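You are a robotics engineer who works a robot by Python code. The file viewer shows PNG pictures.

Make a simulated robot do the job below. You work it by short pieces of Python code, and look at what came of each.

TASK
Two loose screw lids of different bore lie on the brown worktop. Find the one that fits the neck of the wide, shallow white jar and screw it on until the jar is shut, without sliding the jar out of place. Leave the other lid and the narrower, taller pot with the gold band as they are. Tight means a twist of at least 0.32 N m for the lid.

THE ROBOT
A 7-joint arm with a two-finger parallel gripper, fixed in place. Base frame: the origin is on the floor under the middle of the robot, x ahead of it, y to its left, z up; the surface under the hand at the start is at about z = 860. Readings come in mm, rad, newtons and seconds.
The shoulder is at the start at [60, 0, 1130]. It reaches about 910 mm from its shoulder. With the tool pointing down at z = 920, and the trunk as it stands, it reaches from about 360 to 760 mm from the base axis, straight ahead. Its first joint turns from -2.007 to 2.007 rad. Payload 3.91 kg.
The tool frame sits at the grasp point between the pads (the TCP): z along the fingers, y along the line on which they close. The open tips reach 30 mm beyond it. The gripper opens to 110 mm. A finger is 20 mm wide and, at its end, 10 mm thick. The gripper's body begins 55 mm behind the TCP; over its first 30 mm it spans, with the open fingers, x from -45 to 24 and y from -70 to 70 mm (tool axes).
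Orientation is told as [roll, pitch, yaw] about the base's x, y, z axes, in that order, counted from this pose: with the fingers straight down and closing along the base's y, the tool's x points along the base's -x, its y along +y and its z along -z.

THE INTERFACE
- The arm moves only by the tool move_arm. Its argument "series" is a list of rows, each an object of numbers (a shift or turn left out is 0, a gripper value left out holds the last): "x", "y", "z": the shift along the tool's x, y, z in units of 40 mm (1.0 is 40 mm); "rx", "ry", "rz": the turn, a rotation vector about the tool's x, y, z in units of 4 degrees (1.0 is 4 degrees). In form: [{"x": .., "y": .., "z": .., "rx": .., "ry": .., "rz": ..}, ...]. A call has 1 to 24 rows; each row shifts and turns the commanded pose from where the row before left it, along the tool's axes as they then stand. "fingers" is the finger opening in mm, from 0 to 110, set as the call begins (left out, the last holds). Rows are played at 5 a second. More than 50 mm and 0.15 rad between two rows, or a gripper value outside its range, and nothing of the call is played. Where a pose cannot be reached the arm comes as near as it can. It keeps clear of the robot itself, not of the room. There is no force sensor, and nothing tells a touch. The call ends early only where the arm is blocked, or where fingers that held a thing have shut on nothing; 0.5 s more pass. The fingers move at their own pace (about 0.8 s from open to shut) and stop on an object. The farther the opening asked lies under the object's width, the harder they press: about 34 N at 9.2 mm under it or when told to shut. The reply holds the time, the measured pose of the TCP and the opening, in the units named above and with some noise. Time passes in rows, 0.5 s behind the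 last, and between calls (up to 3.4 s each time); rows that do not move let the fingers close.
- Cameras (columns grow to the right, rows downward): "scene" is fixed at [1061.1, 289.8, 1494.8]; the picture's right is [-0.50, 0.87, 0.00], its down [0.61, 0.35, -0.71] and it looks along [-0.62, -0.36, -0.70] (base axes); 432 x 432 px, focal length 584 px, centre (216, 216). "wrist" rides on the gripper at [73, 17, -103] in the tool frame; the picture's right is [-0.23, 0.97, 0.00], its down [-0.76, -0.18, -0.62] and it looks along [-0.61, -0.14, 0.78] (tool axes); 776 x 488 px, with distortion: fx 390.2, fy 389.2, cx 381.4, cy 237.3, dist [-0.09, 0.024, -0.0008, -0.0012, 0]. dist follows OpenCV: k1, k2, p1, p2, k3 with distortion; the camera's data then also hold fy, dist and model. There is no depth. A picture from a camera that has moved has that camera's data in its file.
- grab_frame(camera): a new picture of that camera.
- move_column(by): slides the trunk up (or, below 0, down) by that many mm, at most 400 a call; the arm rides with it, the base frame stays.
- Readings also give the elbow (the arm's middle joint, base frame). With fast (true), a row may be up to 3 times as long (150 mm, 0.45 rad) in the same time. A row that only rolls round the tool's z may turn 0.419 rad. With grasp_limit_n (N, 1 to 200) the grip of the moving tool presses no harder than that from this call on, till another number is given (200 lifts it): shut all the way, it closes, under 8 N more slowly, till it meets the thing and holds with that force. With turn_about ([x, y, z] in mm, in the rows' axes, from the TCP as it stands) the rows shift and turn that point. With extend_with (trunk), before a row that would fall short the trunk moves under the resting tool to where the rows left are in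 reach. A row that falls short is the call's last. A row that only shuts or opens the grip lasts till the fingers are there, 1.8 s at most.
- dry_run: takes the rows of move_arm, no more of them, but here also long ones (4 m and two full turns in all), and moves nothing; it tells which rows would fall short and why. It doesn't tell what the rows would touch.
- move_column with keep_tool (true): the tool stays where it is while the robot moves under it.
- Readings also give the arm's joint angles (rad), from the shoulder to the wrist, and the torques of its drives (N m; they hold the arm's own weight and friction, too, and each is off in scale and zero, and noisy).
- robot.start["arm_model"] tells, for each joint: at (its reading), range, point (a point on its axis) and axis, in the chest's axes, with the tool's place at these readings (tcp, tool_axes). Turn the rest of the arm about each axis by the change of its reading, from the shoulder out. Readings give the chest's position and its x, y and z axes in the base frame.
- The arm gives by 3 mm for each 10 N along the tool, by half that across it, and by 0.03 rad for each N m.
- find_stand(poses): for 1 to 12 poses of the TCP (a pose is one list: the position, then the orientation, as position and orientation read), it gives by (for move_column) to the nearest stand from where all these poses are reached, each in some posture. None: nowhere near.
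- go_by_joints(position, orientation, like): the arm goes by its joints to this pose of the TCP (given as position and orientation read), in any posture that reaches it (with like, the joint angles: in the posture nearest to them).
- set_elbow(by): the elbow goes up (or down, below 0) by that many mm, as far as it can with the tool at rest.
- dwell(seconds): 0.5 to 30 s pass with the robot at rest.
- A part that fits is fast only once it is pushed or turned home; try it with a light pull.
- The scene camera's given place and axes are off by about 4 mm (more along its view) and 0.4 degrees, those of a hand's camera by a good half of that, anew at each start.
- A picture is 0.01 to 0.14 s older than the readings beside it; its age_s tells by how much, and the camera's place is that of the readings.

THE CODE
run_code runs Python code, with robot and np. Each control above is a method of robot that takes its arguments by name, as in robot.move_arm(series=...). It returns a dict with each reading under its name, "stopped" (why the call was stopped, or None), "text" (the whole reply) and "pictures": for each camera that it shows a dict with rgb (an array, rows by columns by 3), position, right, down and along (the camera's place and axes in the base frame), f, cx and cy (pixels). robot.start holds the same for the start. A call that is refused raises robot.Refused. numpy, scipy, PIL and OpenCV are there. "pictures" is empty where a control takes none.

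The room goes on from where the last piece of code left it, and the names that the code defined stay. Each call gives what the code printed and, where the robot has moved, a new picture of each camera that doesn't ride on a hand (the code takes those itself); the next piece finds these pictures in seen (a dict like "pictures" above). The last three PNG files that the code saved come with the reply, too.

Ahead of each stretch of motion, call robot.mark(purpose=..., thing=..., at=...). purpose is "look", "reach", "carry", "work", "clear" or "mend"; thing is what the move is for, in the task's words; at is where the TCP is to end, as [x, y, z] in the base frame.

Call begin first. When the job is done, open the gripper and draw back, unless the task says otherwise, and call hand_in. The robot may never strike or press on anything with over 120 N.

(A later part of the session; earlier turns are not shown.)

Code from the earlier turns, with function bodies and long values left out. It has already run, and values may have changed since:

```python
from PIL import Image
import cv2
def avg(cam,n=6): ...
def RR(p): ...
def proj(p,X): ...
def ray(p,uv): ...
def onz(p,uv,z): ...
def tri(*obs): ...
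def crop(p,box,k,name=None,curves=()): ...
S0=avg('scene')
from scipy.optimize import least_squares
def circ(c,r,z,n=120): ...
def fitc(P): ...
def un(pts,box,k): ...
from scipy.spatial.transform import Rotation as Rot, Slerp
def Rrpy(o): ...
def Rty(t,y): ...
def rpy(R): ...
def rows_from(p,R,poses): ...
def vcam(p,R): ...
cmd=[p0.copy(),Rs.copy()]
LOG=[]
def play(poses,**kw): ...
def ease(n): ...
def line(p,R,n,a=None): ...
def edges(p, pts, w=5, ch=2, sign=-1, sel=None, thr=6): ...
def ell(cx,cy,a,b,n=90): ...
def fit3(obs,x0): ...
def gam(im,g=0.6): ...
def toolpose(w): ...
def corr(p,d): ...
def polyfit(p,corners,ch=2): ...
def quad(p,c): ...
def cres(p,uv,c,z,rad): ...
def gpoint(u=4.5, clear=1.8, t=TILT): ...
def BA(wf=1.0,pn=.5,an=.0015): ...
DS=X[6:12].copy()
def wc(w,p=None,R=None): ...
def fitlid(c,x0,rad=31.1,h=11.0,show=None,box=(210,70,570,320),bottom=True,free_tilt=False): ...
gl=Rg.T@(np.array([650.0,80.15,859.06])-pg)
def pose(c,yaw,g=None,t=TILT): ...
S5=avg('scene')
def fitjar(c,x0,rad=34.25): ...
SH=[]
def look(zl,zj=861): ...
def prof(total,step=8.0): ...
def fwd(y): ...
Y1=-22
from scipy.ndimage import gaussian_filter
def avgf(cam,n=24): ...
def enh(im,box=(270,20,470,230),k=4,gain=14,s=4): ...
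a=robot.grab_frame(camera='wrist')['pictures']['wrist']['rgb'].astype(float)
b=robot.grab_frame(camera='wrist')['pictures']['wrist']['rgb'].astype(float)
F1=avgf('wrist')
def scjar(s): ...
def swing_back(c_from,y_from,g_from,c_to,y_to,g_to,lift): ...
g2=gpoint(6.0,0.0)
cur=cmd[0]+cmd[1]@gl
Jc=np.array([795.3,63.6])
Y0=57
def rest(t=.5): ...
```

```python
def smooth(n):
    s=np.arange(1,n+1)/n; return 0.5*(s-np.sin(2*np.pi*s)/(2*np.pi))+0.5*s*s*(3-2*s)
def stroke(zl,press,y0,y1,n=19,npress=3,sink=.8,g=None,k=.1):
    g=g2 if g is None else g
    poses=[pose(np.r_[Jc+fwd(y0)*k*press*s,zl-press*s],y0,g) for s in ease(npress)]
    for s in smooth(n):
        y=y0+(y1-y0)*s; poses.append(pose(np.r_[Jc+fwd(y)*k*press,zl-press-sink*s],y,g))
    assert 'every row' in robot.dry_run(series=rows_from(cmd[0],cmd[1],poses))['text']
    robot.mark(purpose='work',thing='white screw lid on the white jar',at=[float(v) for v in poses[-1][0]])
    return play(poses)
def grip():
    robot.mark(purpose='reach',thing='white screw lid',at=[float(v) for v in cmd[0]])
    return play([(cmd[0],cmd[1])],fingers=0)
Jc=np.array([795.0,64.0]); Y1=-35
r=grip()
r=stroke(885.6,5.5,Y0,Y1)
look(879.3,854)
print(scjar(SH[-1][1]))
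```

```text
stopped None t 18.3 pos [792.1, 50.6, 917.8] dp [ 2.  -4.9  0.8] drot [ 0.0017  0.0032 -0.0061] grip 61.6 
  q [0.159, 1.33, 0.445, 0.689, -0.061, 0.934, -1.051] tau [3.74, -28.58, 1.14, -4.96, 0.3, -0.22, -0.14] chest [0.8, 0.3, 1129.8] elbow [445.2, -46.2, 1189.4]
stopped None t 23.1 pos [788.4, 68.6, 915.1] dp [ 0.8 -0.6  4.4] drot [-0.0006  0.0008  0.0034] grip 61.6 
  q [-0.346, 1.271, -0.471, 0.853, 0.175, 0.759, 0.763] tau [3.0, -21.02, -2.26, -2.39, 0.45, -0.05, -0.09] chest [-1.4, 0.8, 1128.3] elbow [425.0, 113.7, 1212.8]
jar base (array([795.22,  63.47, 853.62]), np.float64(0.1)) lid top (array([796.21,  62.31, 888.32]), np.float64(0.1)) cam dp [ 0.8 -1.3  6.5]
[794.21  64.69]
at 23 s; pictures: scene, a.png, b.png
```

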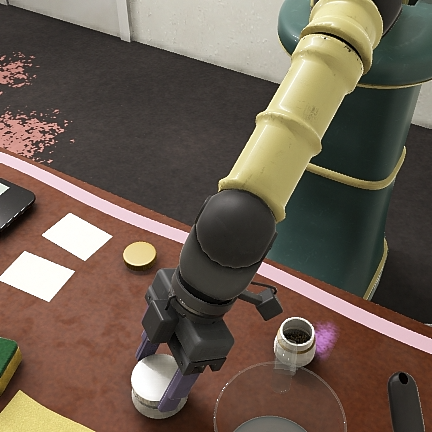

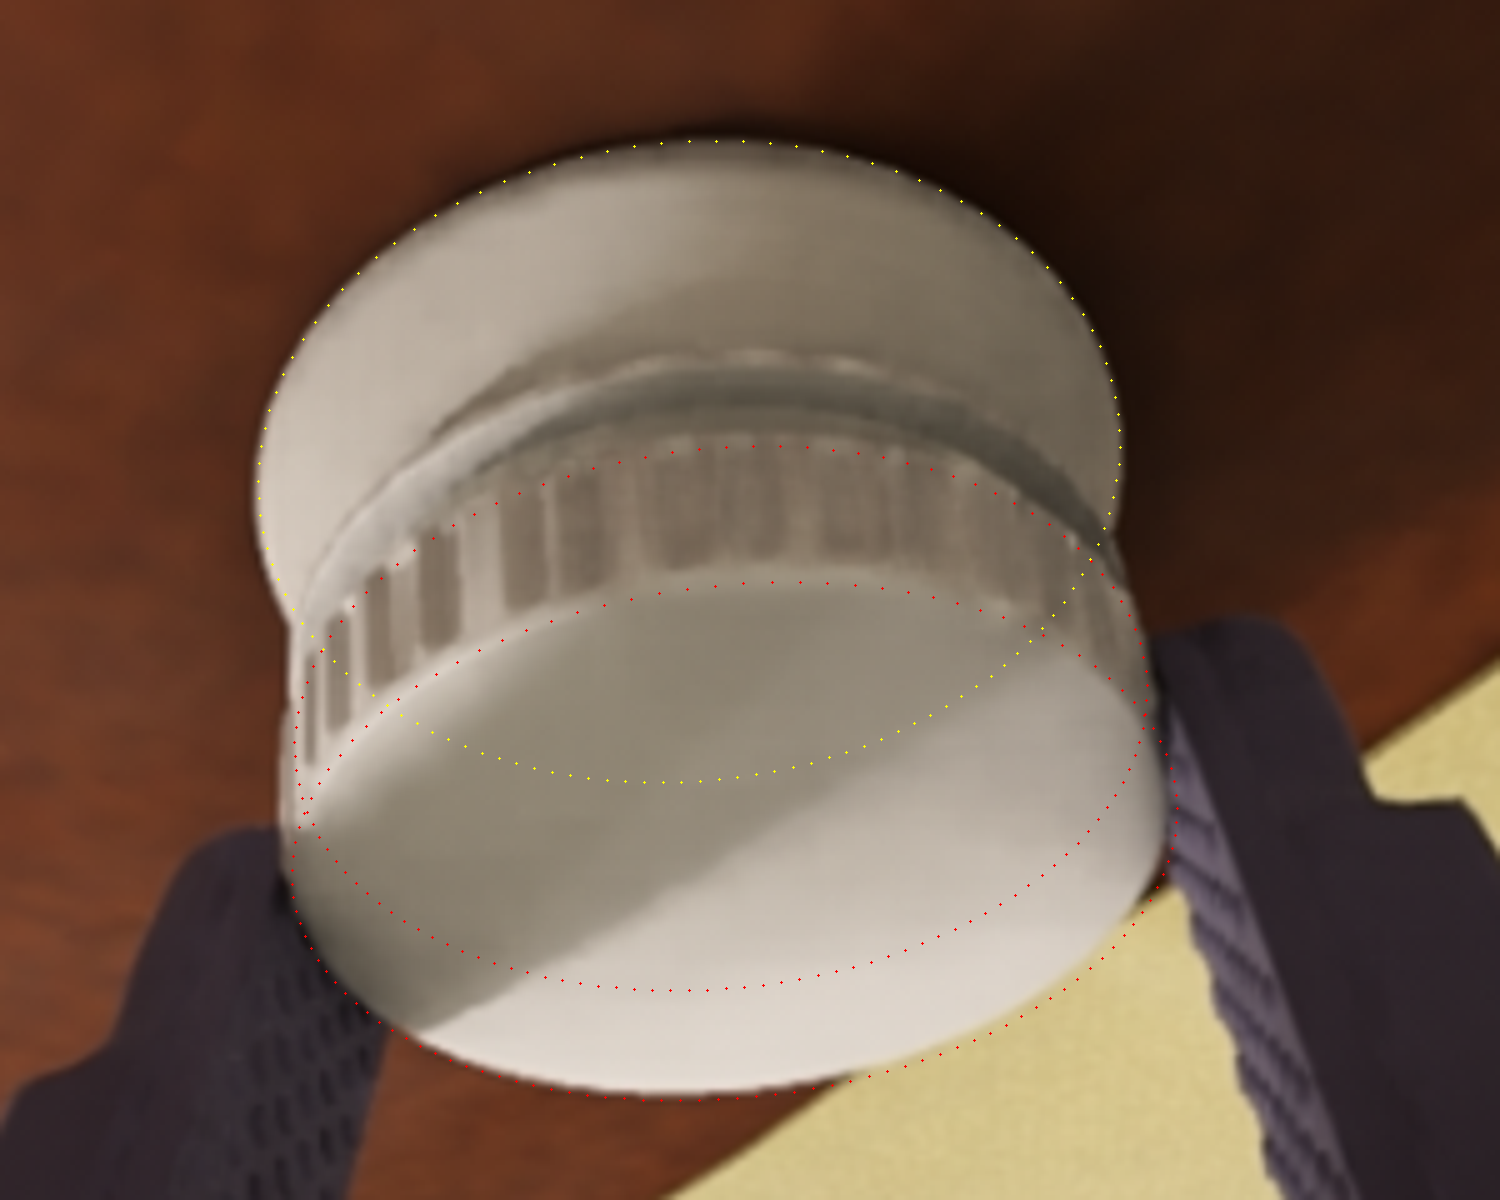

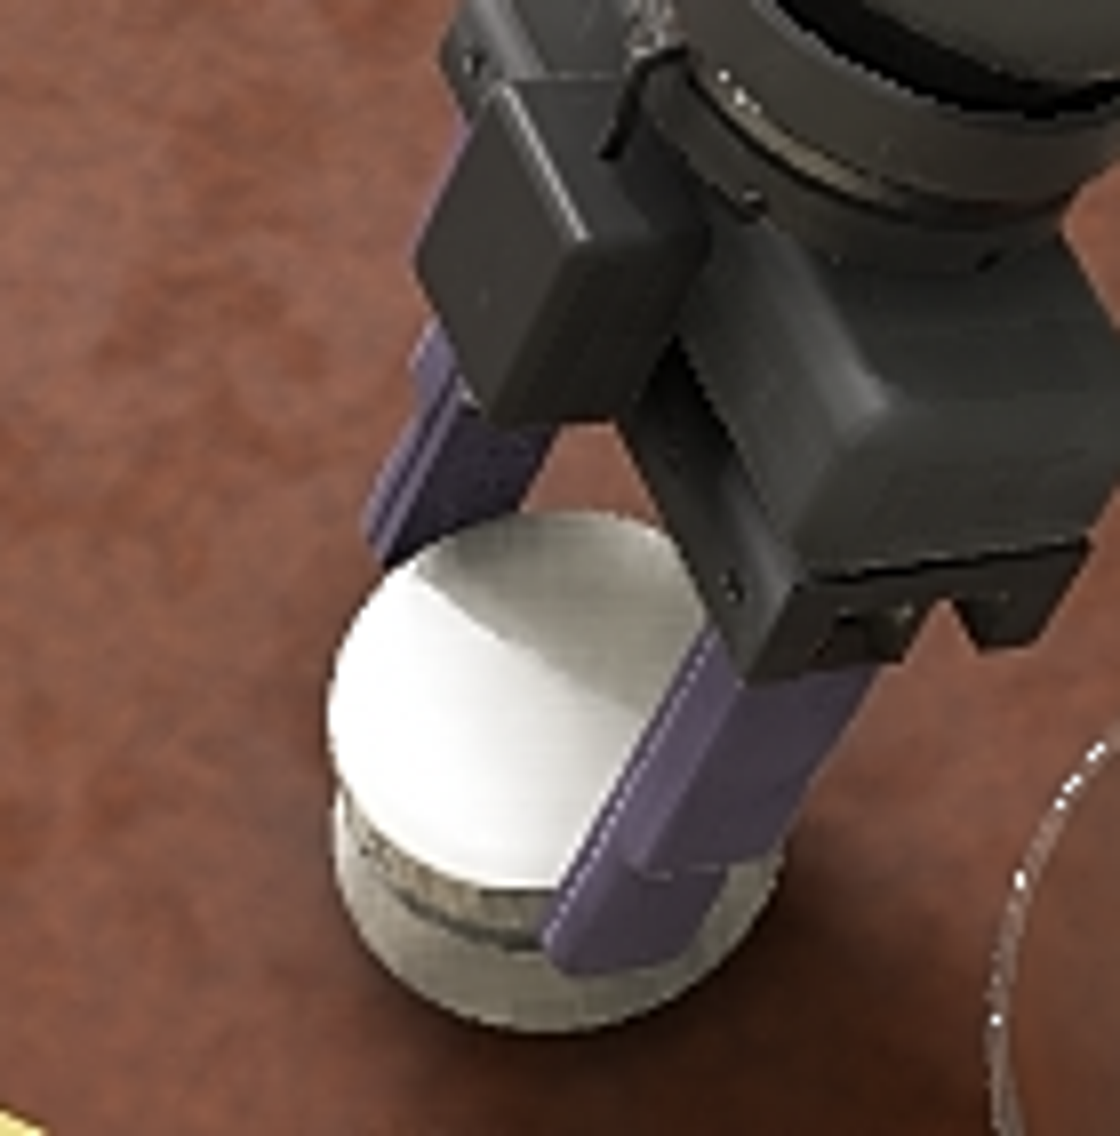

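```python
for i in range(3):
    r=rest(.5); s=robot.grab_frame(camera='scene')['pictures']['scene']; print('   ',scjar(s),s['age_s'],r['chest position'],r['chest axes'])
look(879.3,854)
for l in LOG[-8:]: print(l[2]['clock'],l[2]['chest position'],l[2]['chest axes'])
```

```text
t 23.6 dp [ 0.7 -0.6  4.4] drot [-0.0002 -0.0019  0.0023] grip 61.6 q [-0.347, 1.271, -0.471, 0.855, 0.175, 0.757, 0.764] tau [2.87, -20.35, -2.51, -2.99, 0.43, 0.14, -0.07]
    [794.33  64.7 ] 0.102 [-1.4, 0.8, 1128.3] [[1.0, -0.0001, 0.0009], [0.0001, 1.0, 0.0001], [-0.0009, -0.0001, 1.0]]
t 24.1 dp [ 0.8 -0.5  4.4] drot [-0.0002 -0.0019  0.0023] grip 61.6 q [-0.347, 1.271, -0.473, 0.855, 0.175, 0.757, 0.766] tau [3.03, -20.68, -2.53, -2.66, 0.44, 0.15, -0.13]
    [794.35  64.76] 0.079 [-1.4, 0.8, 1128.3] [[1.0, -0.0001, 0.0009], [0.0001, 1.0, 0.0001], [-0.0009, -0.0001, 1.0]]
t 24.6 dp [ 0.8 -0.5  4.4] drot [-0.0002 -0.0019  0.0023] grip 61.6 q [-0.347, 1.271, -0.473, 0.853, 0.175, 0.757, 0.766] tau [2.91, -20.72, -2.39, -2.54, 0.43, 0.16, -0.14]
    [794.4   64.83] 0.089 [-1.4, 0.8, 1128.3] [[1.0, -0.0001, 0.0009], [0.0001, 1.0, 0.0001], [-0.0009, -0.0001, 1.0]]
jar base (array([795.25,  63.44, 853.62]), np.float64(0.1)) lid top (array([796.18,  62.34, 888.36]), np.float64(0.1)) cam dp [ 0.9 -1.1  6.4]
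12.8 [-0.5, 0.6, 1129.3] [[1.0, -0.0002, 0.0001], [0.0002, 1.0, -0.0003], [-0.0001, 0.0003, 1.0]]
16.0 [-0.5, 0.4, 1129.3] [[1.0, -0.0009, -0.0005], [0.0009, 1.0, -0.0001], [0.0005, 0.0001, 1.0]]
16.6 [-0.7, 0.4, 1129.3] [[1.0, 0.0001, -0.0002], [-0.0001, 1.0, -0.0001], [0.0002, 0.0001, 1.0]]
18.3 [0.8, 0.3, 1129.8] [[1.0, -0.0032, -0.0002], [0.0032, 1.0, -0.0002], [0.0002, 0.0002, 1.0]]
23.1 [-1.4, 0.8, 1128.3] [[1.0, -0.0001, 0.0008], [0.0001, 1.0, 0.0001], [-0.0008, -0.0001, 1.0]]
23.6 [-1.4, 0.8, 1128.3] [[1.0, -0.0001, 0.0009], [0.0001, 1.0, 0.0001], [-0.0009, -0.0001, 1.0]]
24.1 [-1.4, 0.8, 1128.3] [[1.0, -0.0001, 0.0009], [0.0001, 1.0, 0.0001], [-0.0009, -0.0001, 1.0]]
24.6 [-1.4, 0.8, 1128.3] [[1.0, -0.0001, 0.0009], [0.0001, 1.0, 0.0001], [-0.0009, -0.0001, 1.0]]
at 25 s; pictures: scene, a.png, b.png
```

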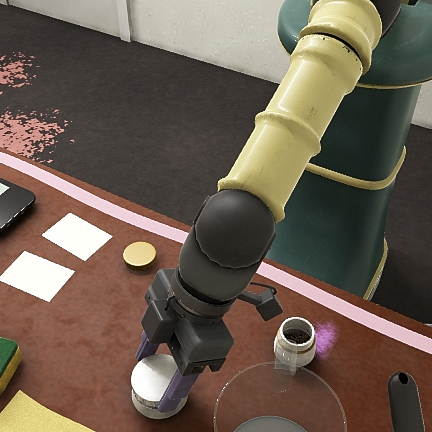

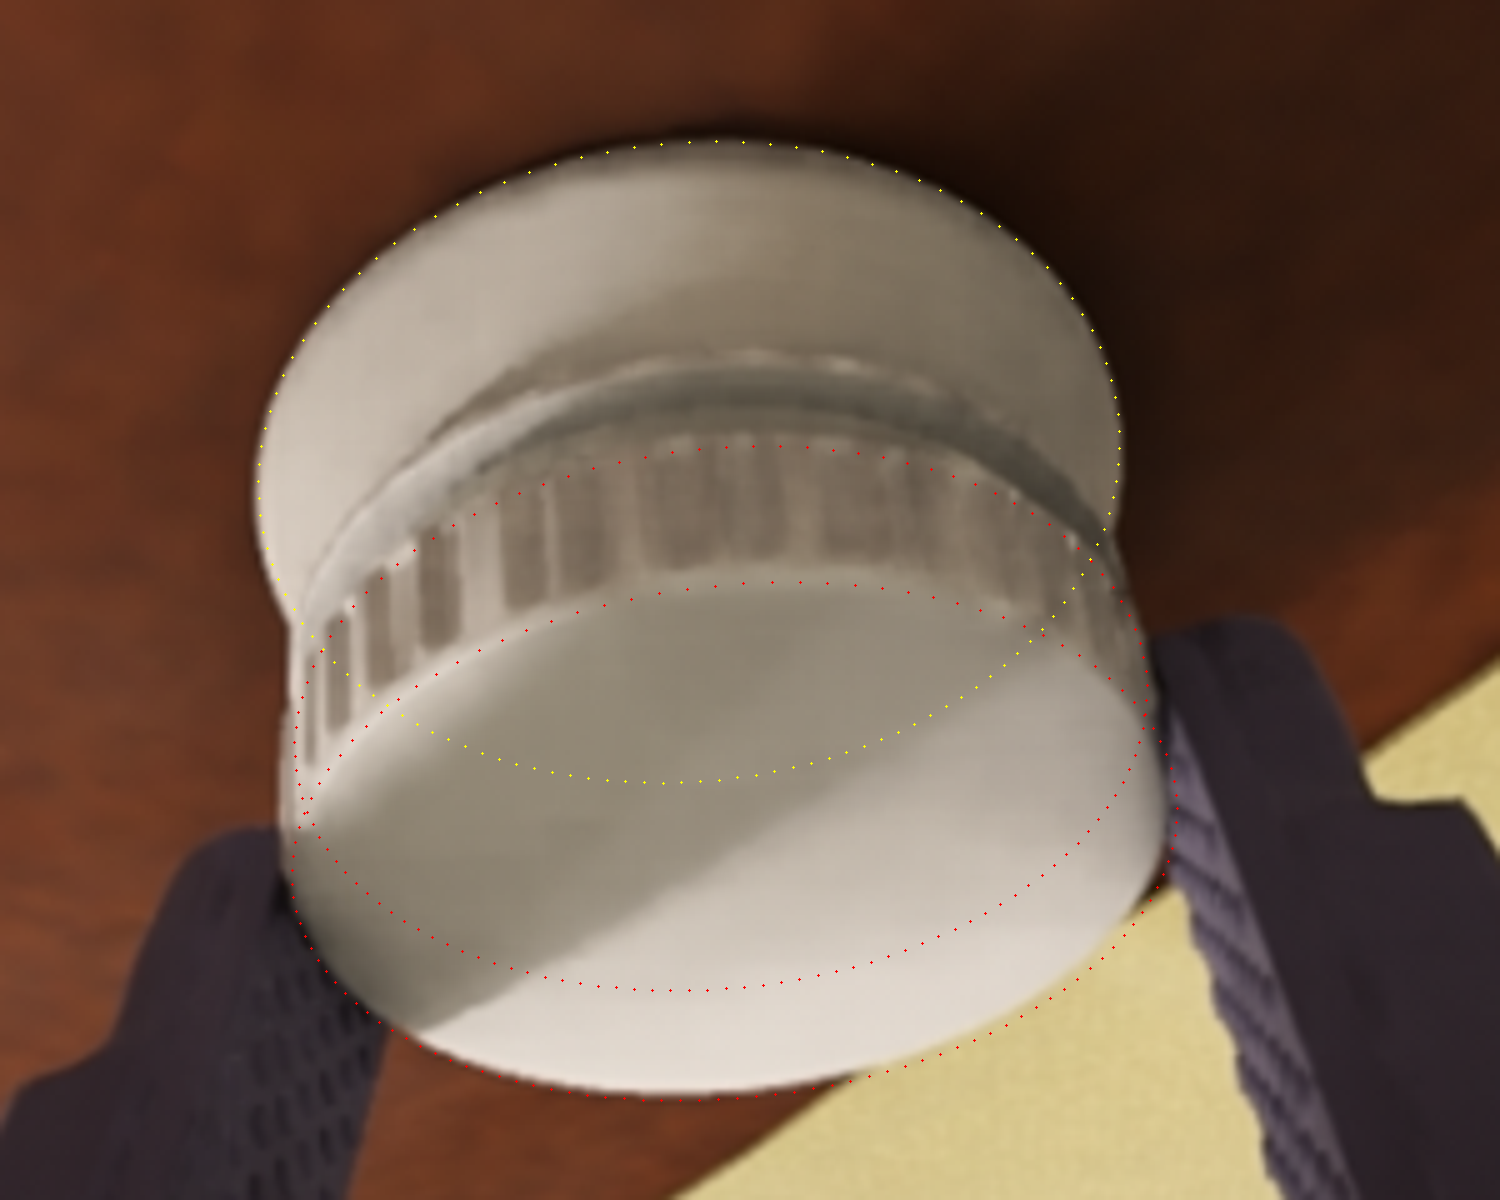

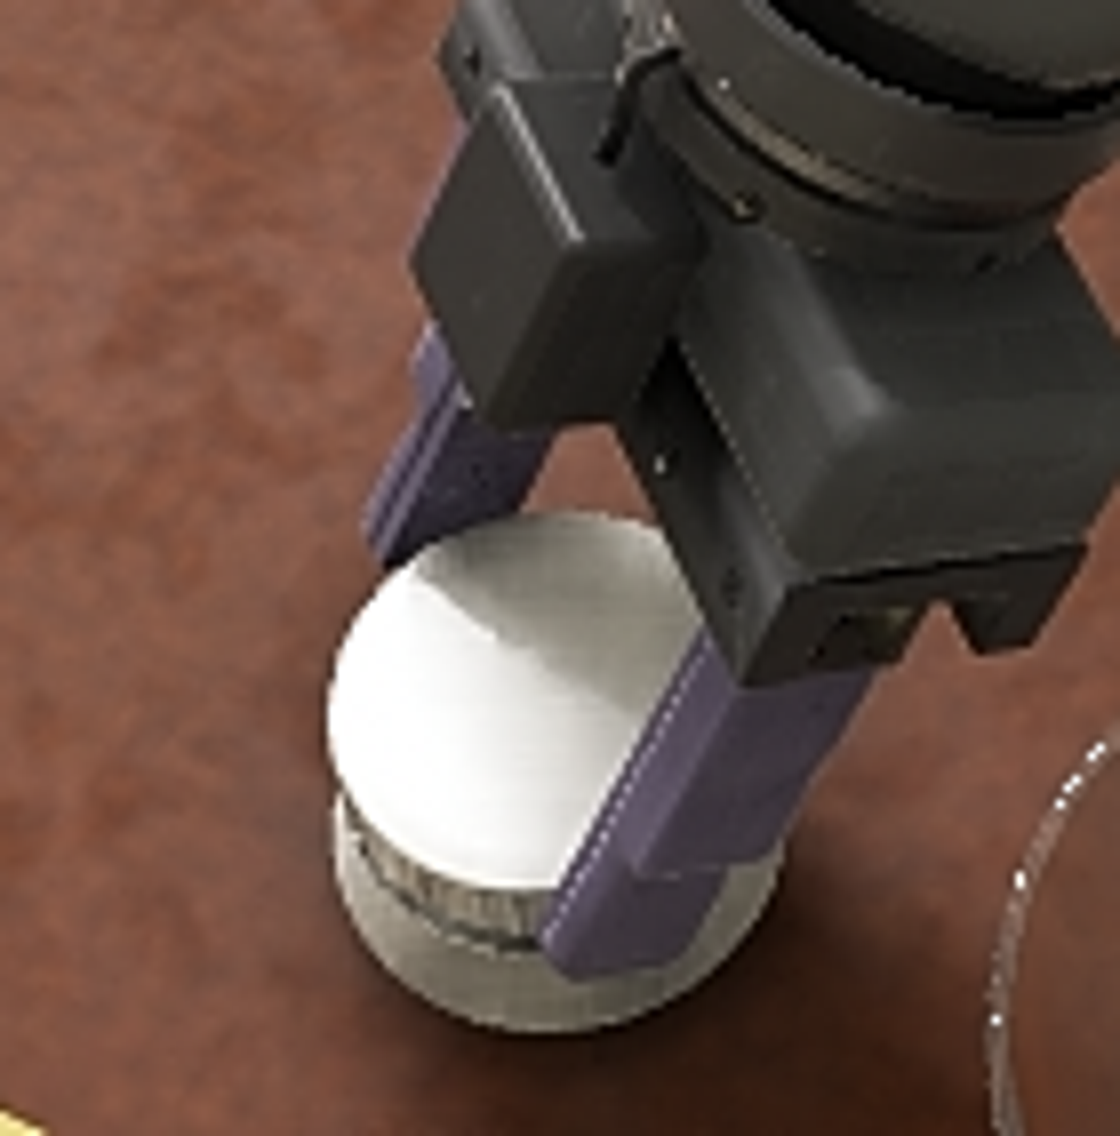

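```python
def swing_back(y_from,c_to,y_to,lift,n=16,g=None):
    g=g2 if g is None else g
    a=cmd[0]+cmd[1]@g; up=a+[0,0,lift]
    poses=[pose(a+[0,0,lift*.7],y_from,g),pose(up,y_from,g)]
    for s in ease(n): poses.append(pose(up+(np.array(c_to)-up)*s,y_from+(y_to-y_from)*s,g))
    assert 'every row' in robot.dry_run(series=rows_from(cmd[0],cmd[1],poses))['text']
    robot.mark(purpose='reach',thing='white screw lid, new grip for the next turn',at=[float(v) for v in poses[-1][0]])
    return play(poses,fingers=76)
Jc=np.array([794.2,65.8]); Y0=50
r=swing_back(Y1,np.r_[Jc,884.4],Y0,5.2)
look(884.4,860)
print(scjar(SH[-1][1]),r['chest axes'])
```

```text
stopped None t 29.1 pos [790.0, 57.6, 914.9] dp [ 2.  -0.8 -0.9] drot [-0.0016  0.0002 -0.0051] grip 76.5 
  q [0.152, 1.281, 0.41, 0.808, -0.061, 0.815, -0.913] tau [3.42, -28.94, 1.24, -5.56, 0.36, -0.21, -0.11] chest [-0.5, 0.7, 1129.3] elbow [442.8, -42.7, 1210.0]
jar base (array([795.27,  67.17, 859.68]), np.float64(0.09)) lid top (array([795.59,  67.46, 895.29]), np.float64(0.1)) cam dp [0.5 0.5 0.1]
[794.32  64.78] [[1.0, -0.0001, -0.0003], [0.0001, 1.0, 0.0], [0.0003, 0.0, 1.0]]
at 29 s; pictures: scene, a.png, b.png
```

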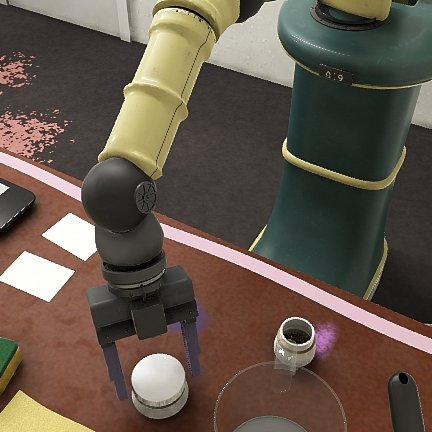

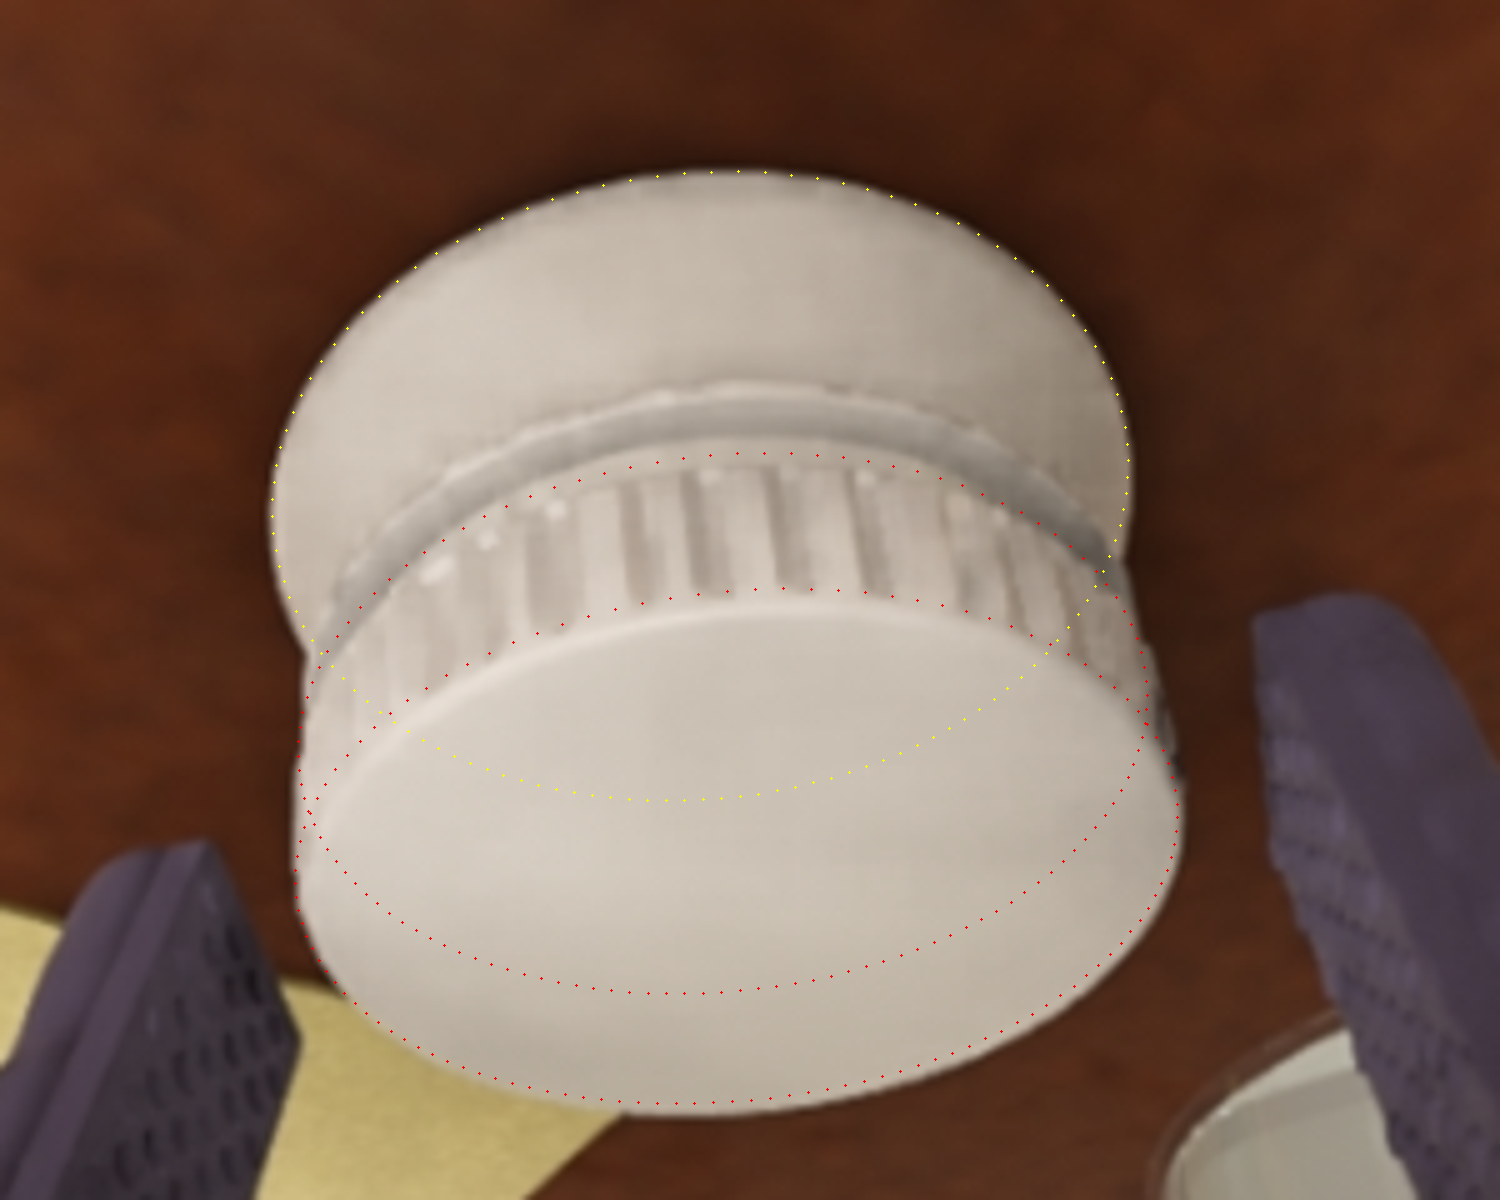

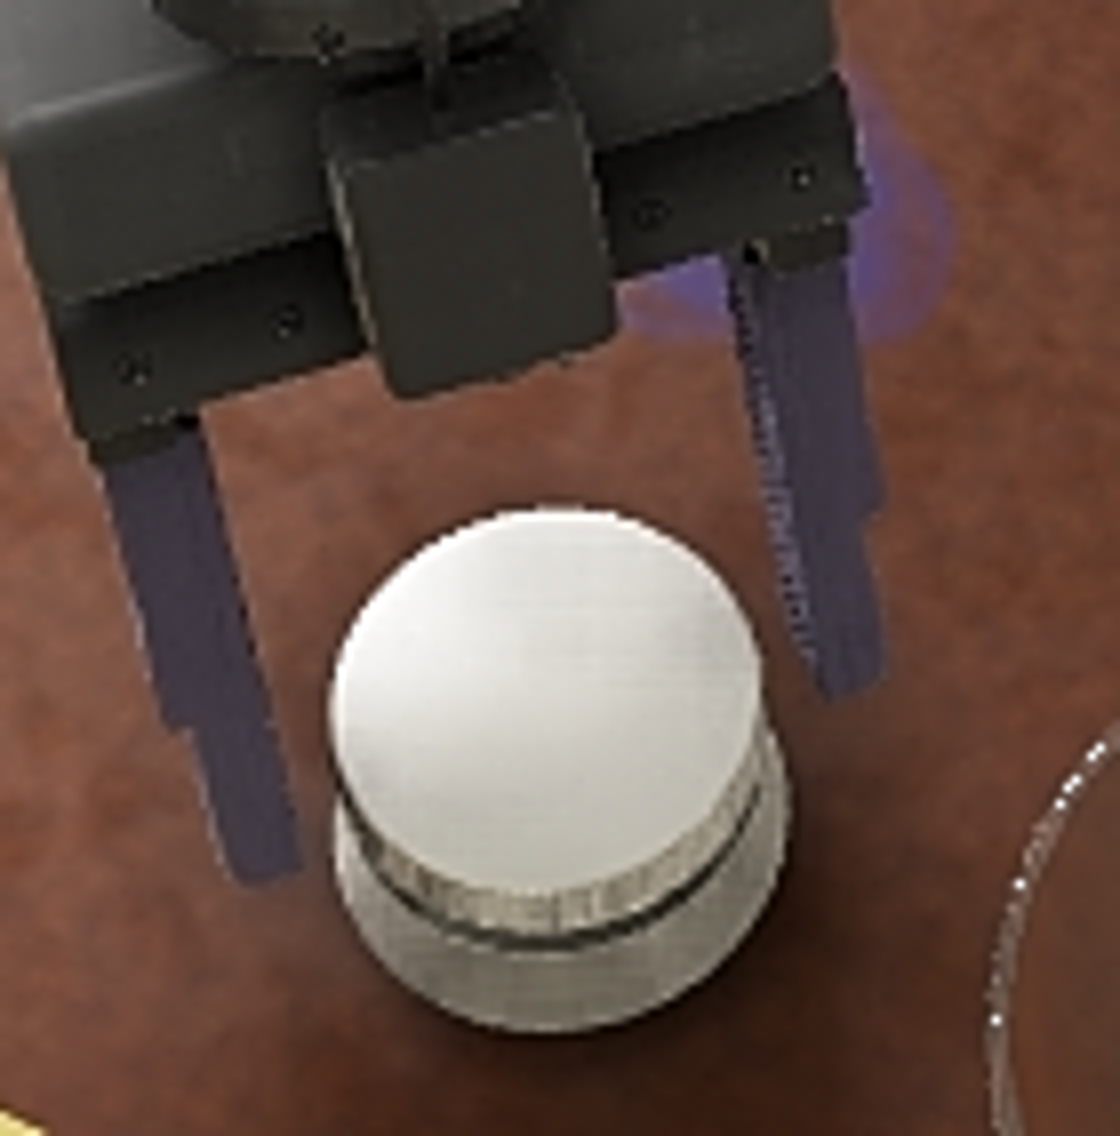

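```python
def height(k=-1):
    w,s,c,j,l=SH[k]; j=j[0]; l=l[0]
    e=edges(c,proj(c,circ(j[:2],34.25,j[2],200)),3,sel=lambda a,n:n[1]<-0.1 and a[1]>4)
    t=edges(c,proj(c,circ(l[:2],31.1,l[2],200)),3,sel=lambda a,n:n[1]>0.25)
    s=least_squares(lambda v:np.r_[cres(c,e,v[:2],v[2],34.25),cres(c,t,v[:2],v[2]+v[3],31.1)+.3],np.r_[j,l[2]-j[2]],loss='soft_l1',f_scale=.3)
    return s.x.round(2)
for k in range(len(SH)): print(k,height(k))
def grip(zl,y):
    p=pose(np.r_[Jc,zl],y,g2)
    robot.mark(purpose='reach',thing='white screw lid',at=[float(v) for v in p[0]])
    return play([p,p],fingers=0)
Jc=np.array([795.0,66.7]); Y1=-36
r=grip(884.2,Y0)
r=stroke(884.2,8,Y0,Y1,n=18)
look(875.4,851)
print(height(),scjar(SH[-1][1]))
```

```text
0 [794.48  60.57 859.21  35.28]
1 [794.38  60.53 857.54  35.1 ]
2 [795.24  68.67 858.6   36.63]
3 [794.9   64.39 859.12  36.65]
4 [795.33  63.32 853.33  35.64]
5 [795.33  63.31 853.38  35.6 ]
6 [795.32  67.23 859.55  35.9 ]
stopped None t 30.1 pos [789.9, 58.7, 916.2] dp [ 1.1 -0.6  0.6] drot [-0.0016  0.0002 -0.0051] grip 60.9 
  q [0.147, 1.285, 0.408, 0.792, -0.061, 0.824, -0.911] tau [3.65, -27.93, 1.11, -4.92, 0.31, -0.36, -0.14] chest [-0.7, 0.7, 1129.3] elbow [441.1, -44.2, 1207.6]
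stopped None t 34.7 pos [788.9, 71.2, 915.8] dp [ 1.  -0.7  9. ] drot [-0.0057 -0.0017 -0.0004] grip 60.9 
  q [-0.353, 1.288, -0.482, 0.826, 0.164, 0.782, 0.801] tau [1.15, -18.25, -0.2, -1.82, 1.1, 0.0, -0.08] chest [-1.2, -0.6, 1129.2] elbow [424.4, 114.1, 1206.2]
jar base (array([795.45,  66.14, 850.97]), np.float64(0.1)) lid top (array([796.48,  65.  , 884.71]), np.float64(0.1)) cam dp [ 0.6 -0.8  9.6]
[795.63  65.93 850.55  34.77] [794.97  66.71]
at 35 s; pictures: scene, a.png, b.png
```

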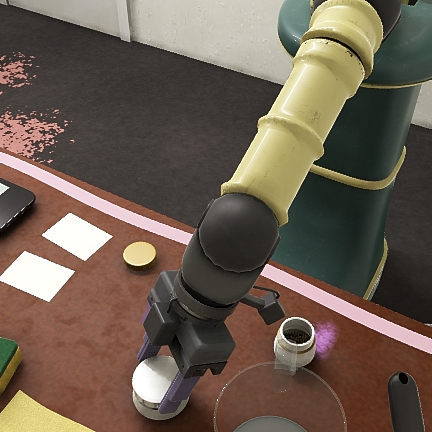

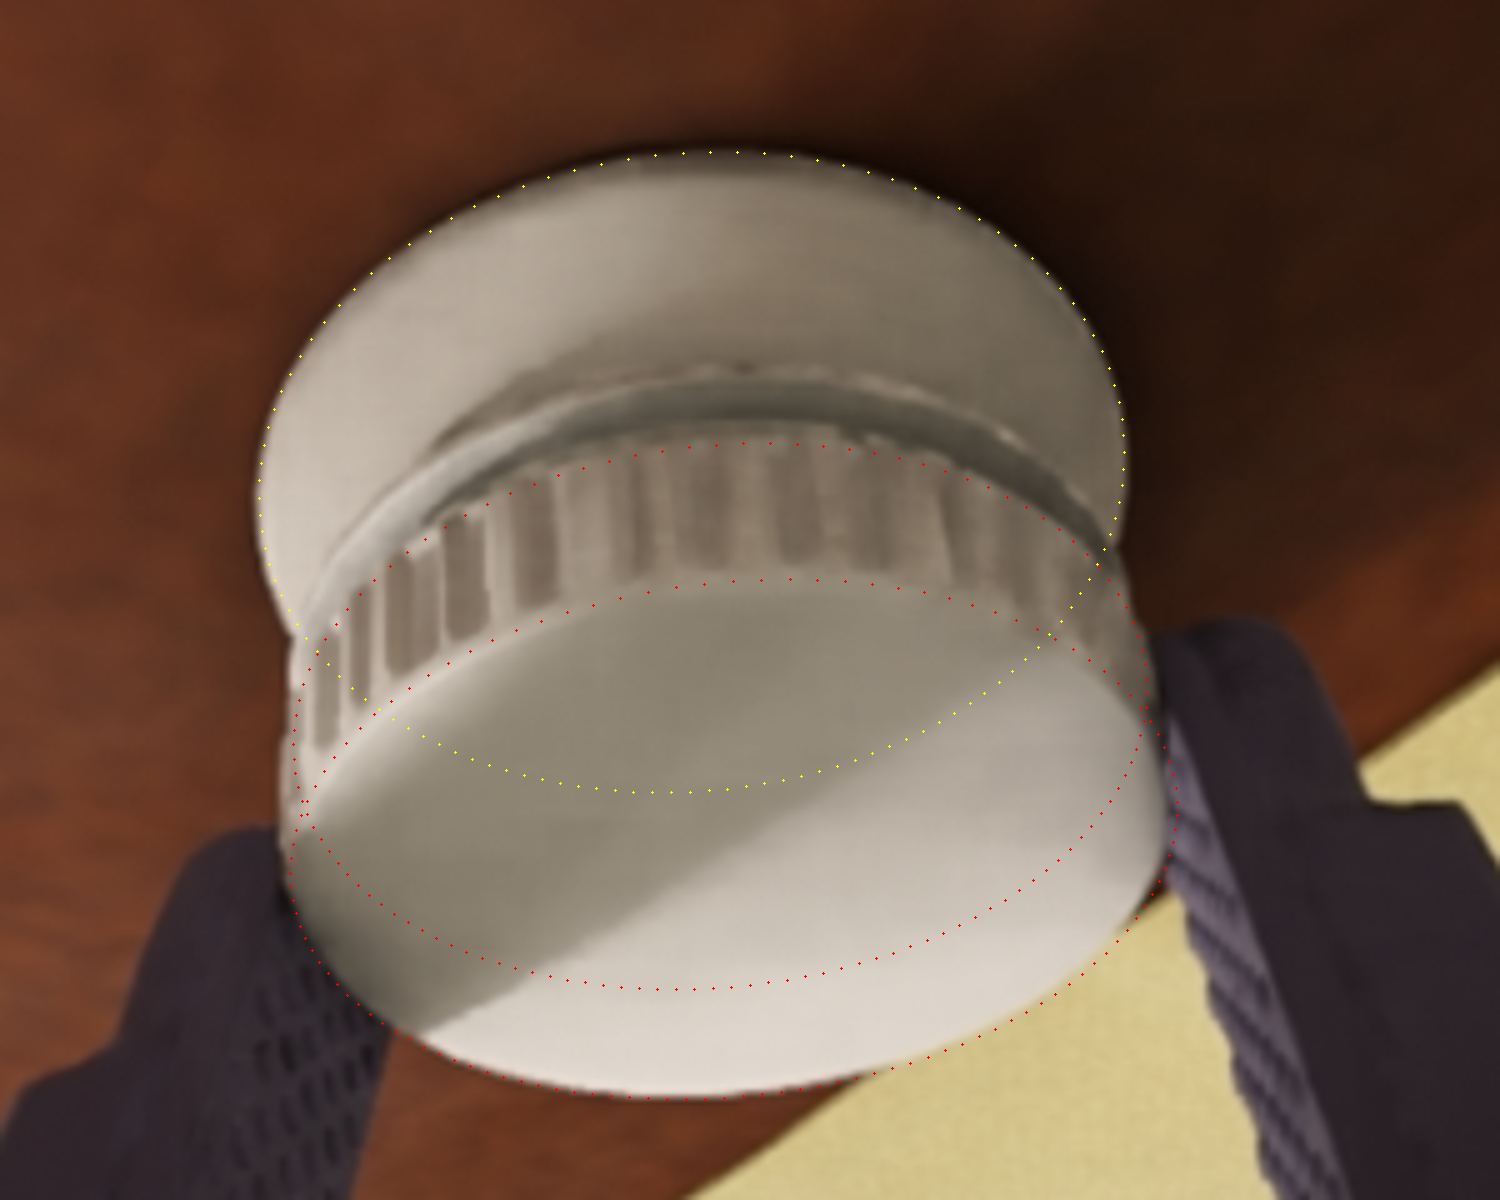

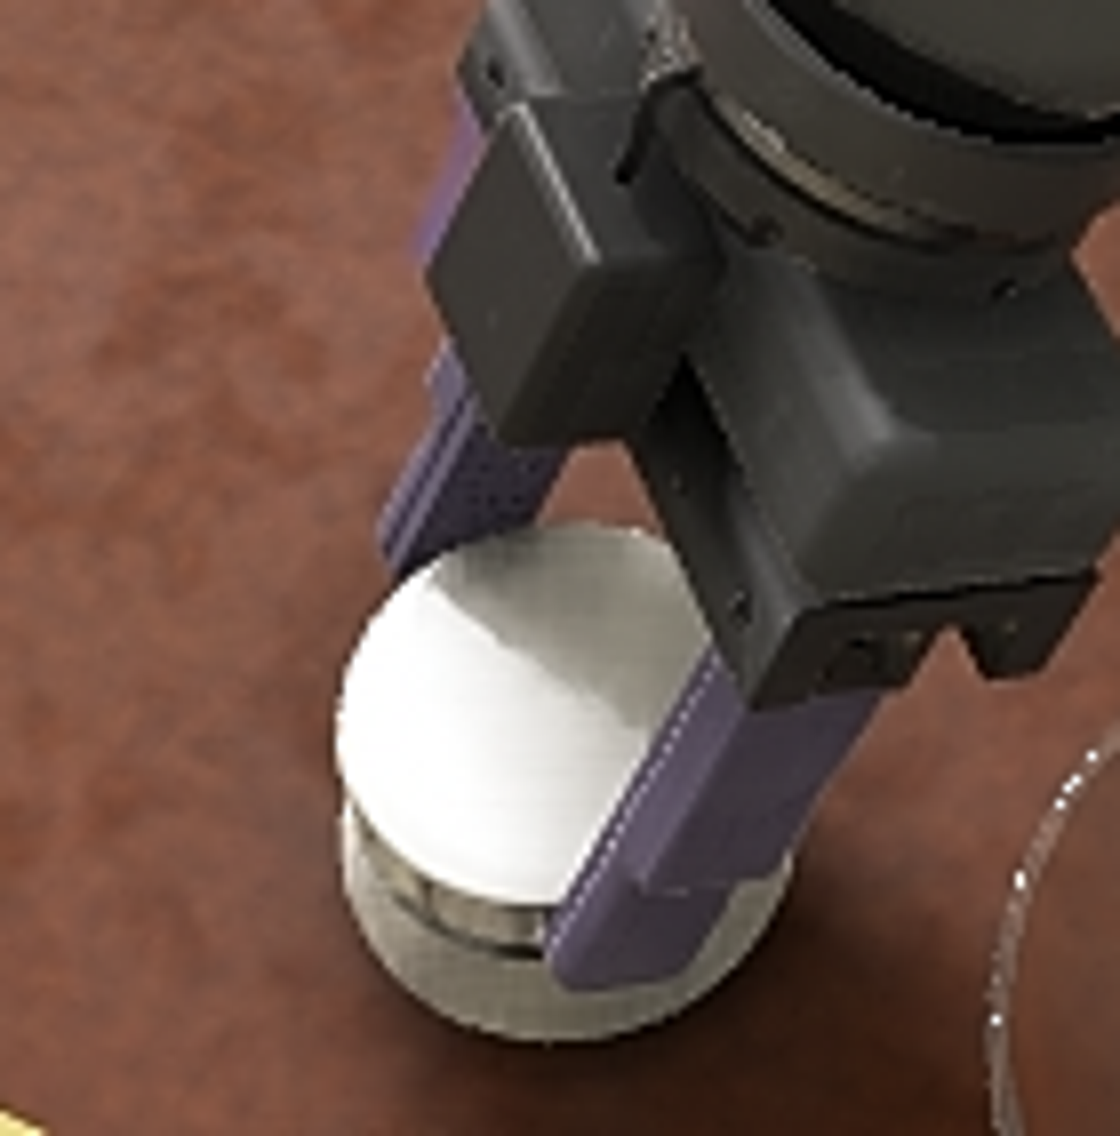

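```python
Jc=np.array([795.6,68.6])
r=swing_back(Y1,np.r_[Jc,883.6],Y0,8.3,n=16)
look(883.6,860)
print(height(),scjar(SH[-1][1]),r['chest axes'])
```

```text
stopped None t 38.7 pos [790.9, 60.0, 915.6] dp [ 1.5 -1.2  0.6] drot [-0.0006  0.0029 -0.0018] grip 75.7 
  q [0.134, 1.285, 0.374, 0.789, -0.01, 0.822, -0.935] tau [3.63, -28.62, 1.18, -5.34, 0.36, -0.35, -0.12] chest [-0.4, -0.3, 1129.8] elbow [441.4, -38.4, 1208.1]
jar base (array([795.67,  69.14, 859.54]), np.float64(0.1)) lid top (array([795.86,  69.33, 894.22]), np.float64(0.1)) cam dp [ 0.5 -0.1  0.8]
[795.72  69.2  859.43  34.87] [794.99  66.89] [[1.0, -0.0001, -0.0003], [0.0001, 1.0, 0.0001], [0.0003, -0.0001, 1.0]]
at 39 s; pictures: scene, a.png, b.png
```

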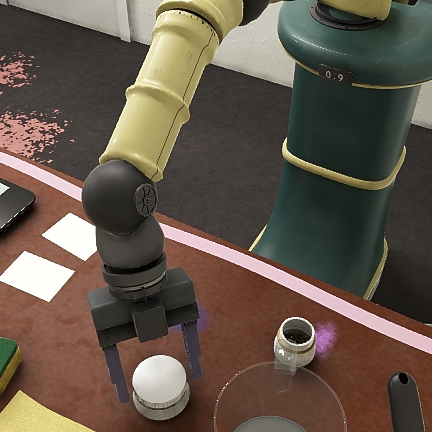

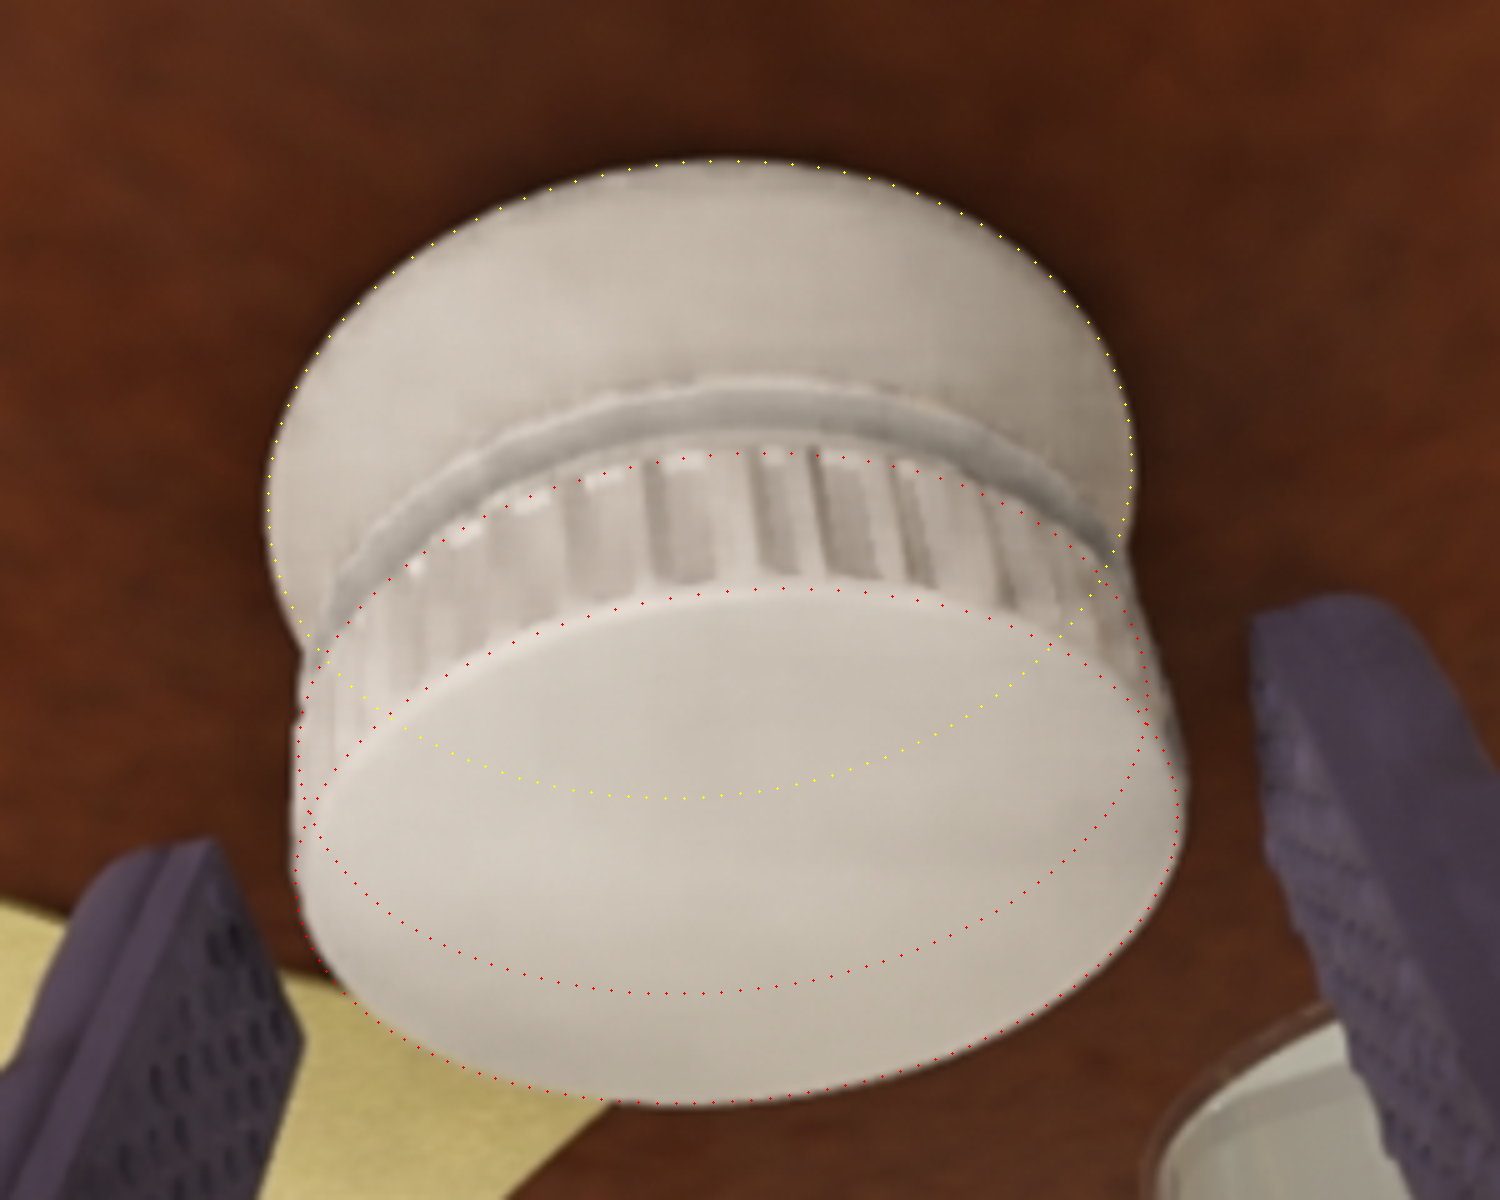

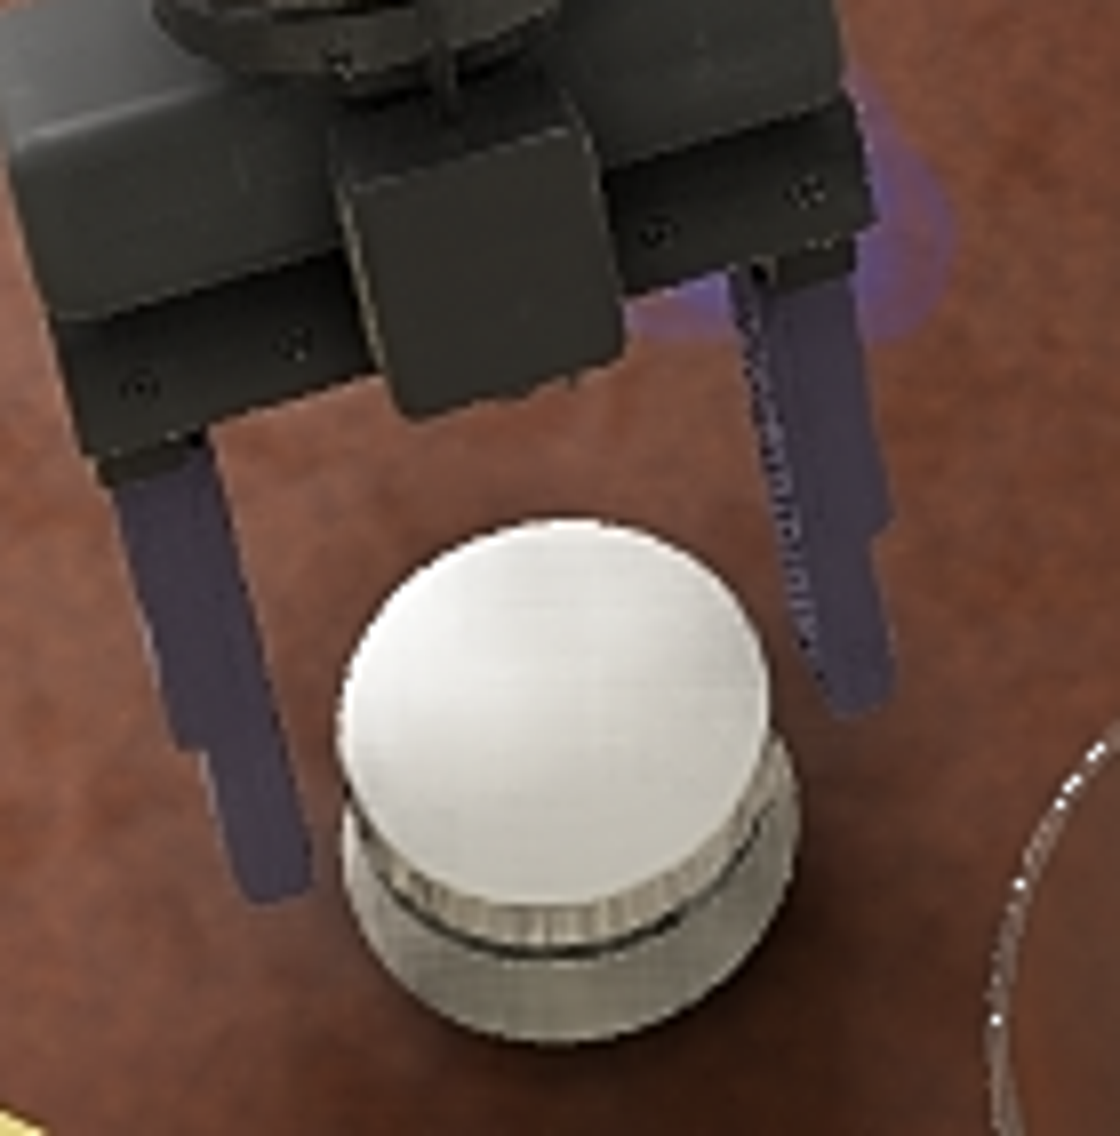

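```python
def seg(c0,c1,y0,y1,n,press,k=.1,g=None):
    g=g2 if g is None else g; out=[]
    for s in ease(n):
        y=y0+(y1-y0)*s; c=np.array(c0,float)+(np.array(c1,float)-c0)*s; pr=press[0]+(press[1]-press[0])*s
        out.append(pose(c+np.r_[fwd(y)*k*pr,-pr],y,g))
    return out
def work(poses,**kw):
    assert 'every row' in robot.dry_run(series=rows_from(cmd[0],cmd[1],poses))['text']
    robot.mark(purpose='work',thing='white screw lid on the white jar',at=[float(v) for v in poses[-1][0]])
    return play(poses,**kw)
Jc=np.array([795.6,68.6])
robot.mark(purpose='reach',thing='white screw lid',at=[float(v) for v in cmd[0]])
r=play([(cmd[0],cmd[1])],fingers=0)
A=np.r_[Jc,883.6]; B=A+[0,-1.5,0]; C=A+[0,-3,-.45]; D=A+[0,-4,-.9]
r=work(seg(A,B,50,50,3,(0,13))+seg(B,C,50,7,9,(13,13)))
look(870,846); print(height(),scjar(SH[-1][1]))
if r['stopped'] is None and r['joint torques'][6]<0.0:
    r=work(seg(C,D,7,-36,9,(13,13)))
    look(869.7,846); print(height(),scjar(SH[-1][1]))
```

```text
stopped None t 39.9 pos [791.0, 60.6, 916.7] dp [ 1.6 -0.6  1.7] drot [-0.0006  0.0029 -0.0018] grip 61.1 
  q [0.133, 1.285, 0.372, 0.787, -0.01, 0.824, -0.934] tau [3.44, -28.0, 1.19, -4.92, 0.38, -0.19, -0.15] chest [-0.5, -0.2, 1129.8] elbow [442.0, -36.9, 1203.7]
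stopped None t 42.6 pos [787.7, 64.9, 915.8] dp [ 0.4  0.3 14.2] drot [ 0.0026 -0.0135  0.0003] grip 61.1 
  q [-0.103, 1.157, -0.042, 1.045, 0.106, 0.492, -0.11] tau [3.48, -12.08, -1.84, 0.89, 0.08, 1.31, -0.11] chest [-1.8, -0.3, 1129.7] elbow [428.7, 36.9, 1254.0]
jar base (array([796.8 ,  65.43, 846.63]), np.float64(0.09)) lid top (array([797.63,  65.54, 879.96]), np.float64(0.21)) cam dp [ 1.3  1.6 13.2]
[796.99  65.48 846.35  33.87] [796.58  66.36]
stopped None t 44.6 pos [789.7, 70.5, 914.3] dp [ 0.8  1.  13.2] drot [-0.0051 -0.0132  0.006 ] grip 61.1 
  q [-0.361, 1.293, -0.513, 0.833, 0.213, 0.764, 0.773] tau [2.76, -12.43, -0.91, 0.54, 0.98, 0.85, -0.04] chest [-1.7, -0.2, 1129.8] elbow [424.1, 119.0, 1201.5]
jar base (array([796.42,  63.63, 846.43]), np.float64(0.13)) lid top (array([797.47,  62.45, 878.95]), np.float64(0.19)) cam dp [-0.6  0.8 13. ]
[796.57  63.46 846.09  33.5 ] [796.64  66.  ]
at 45 s; pictures: scene, a.png, b.png
```

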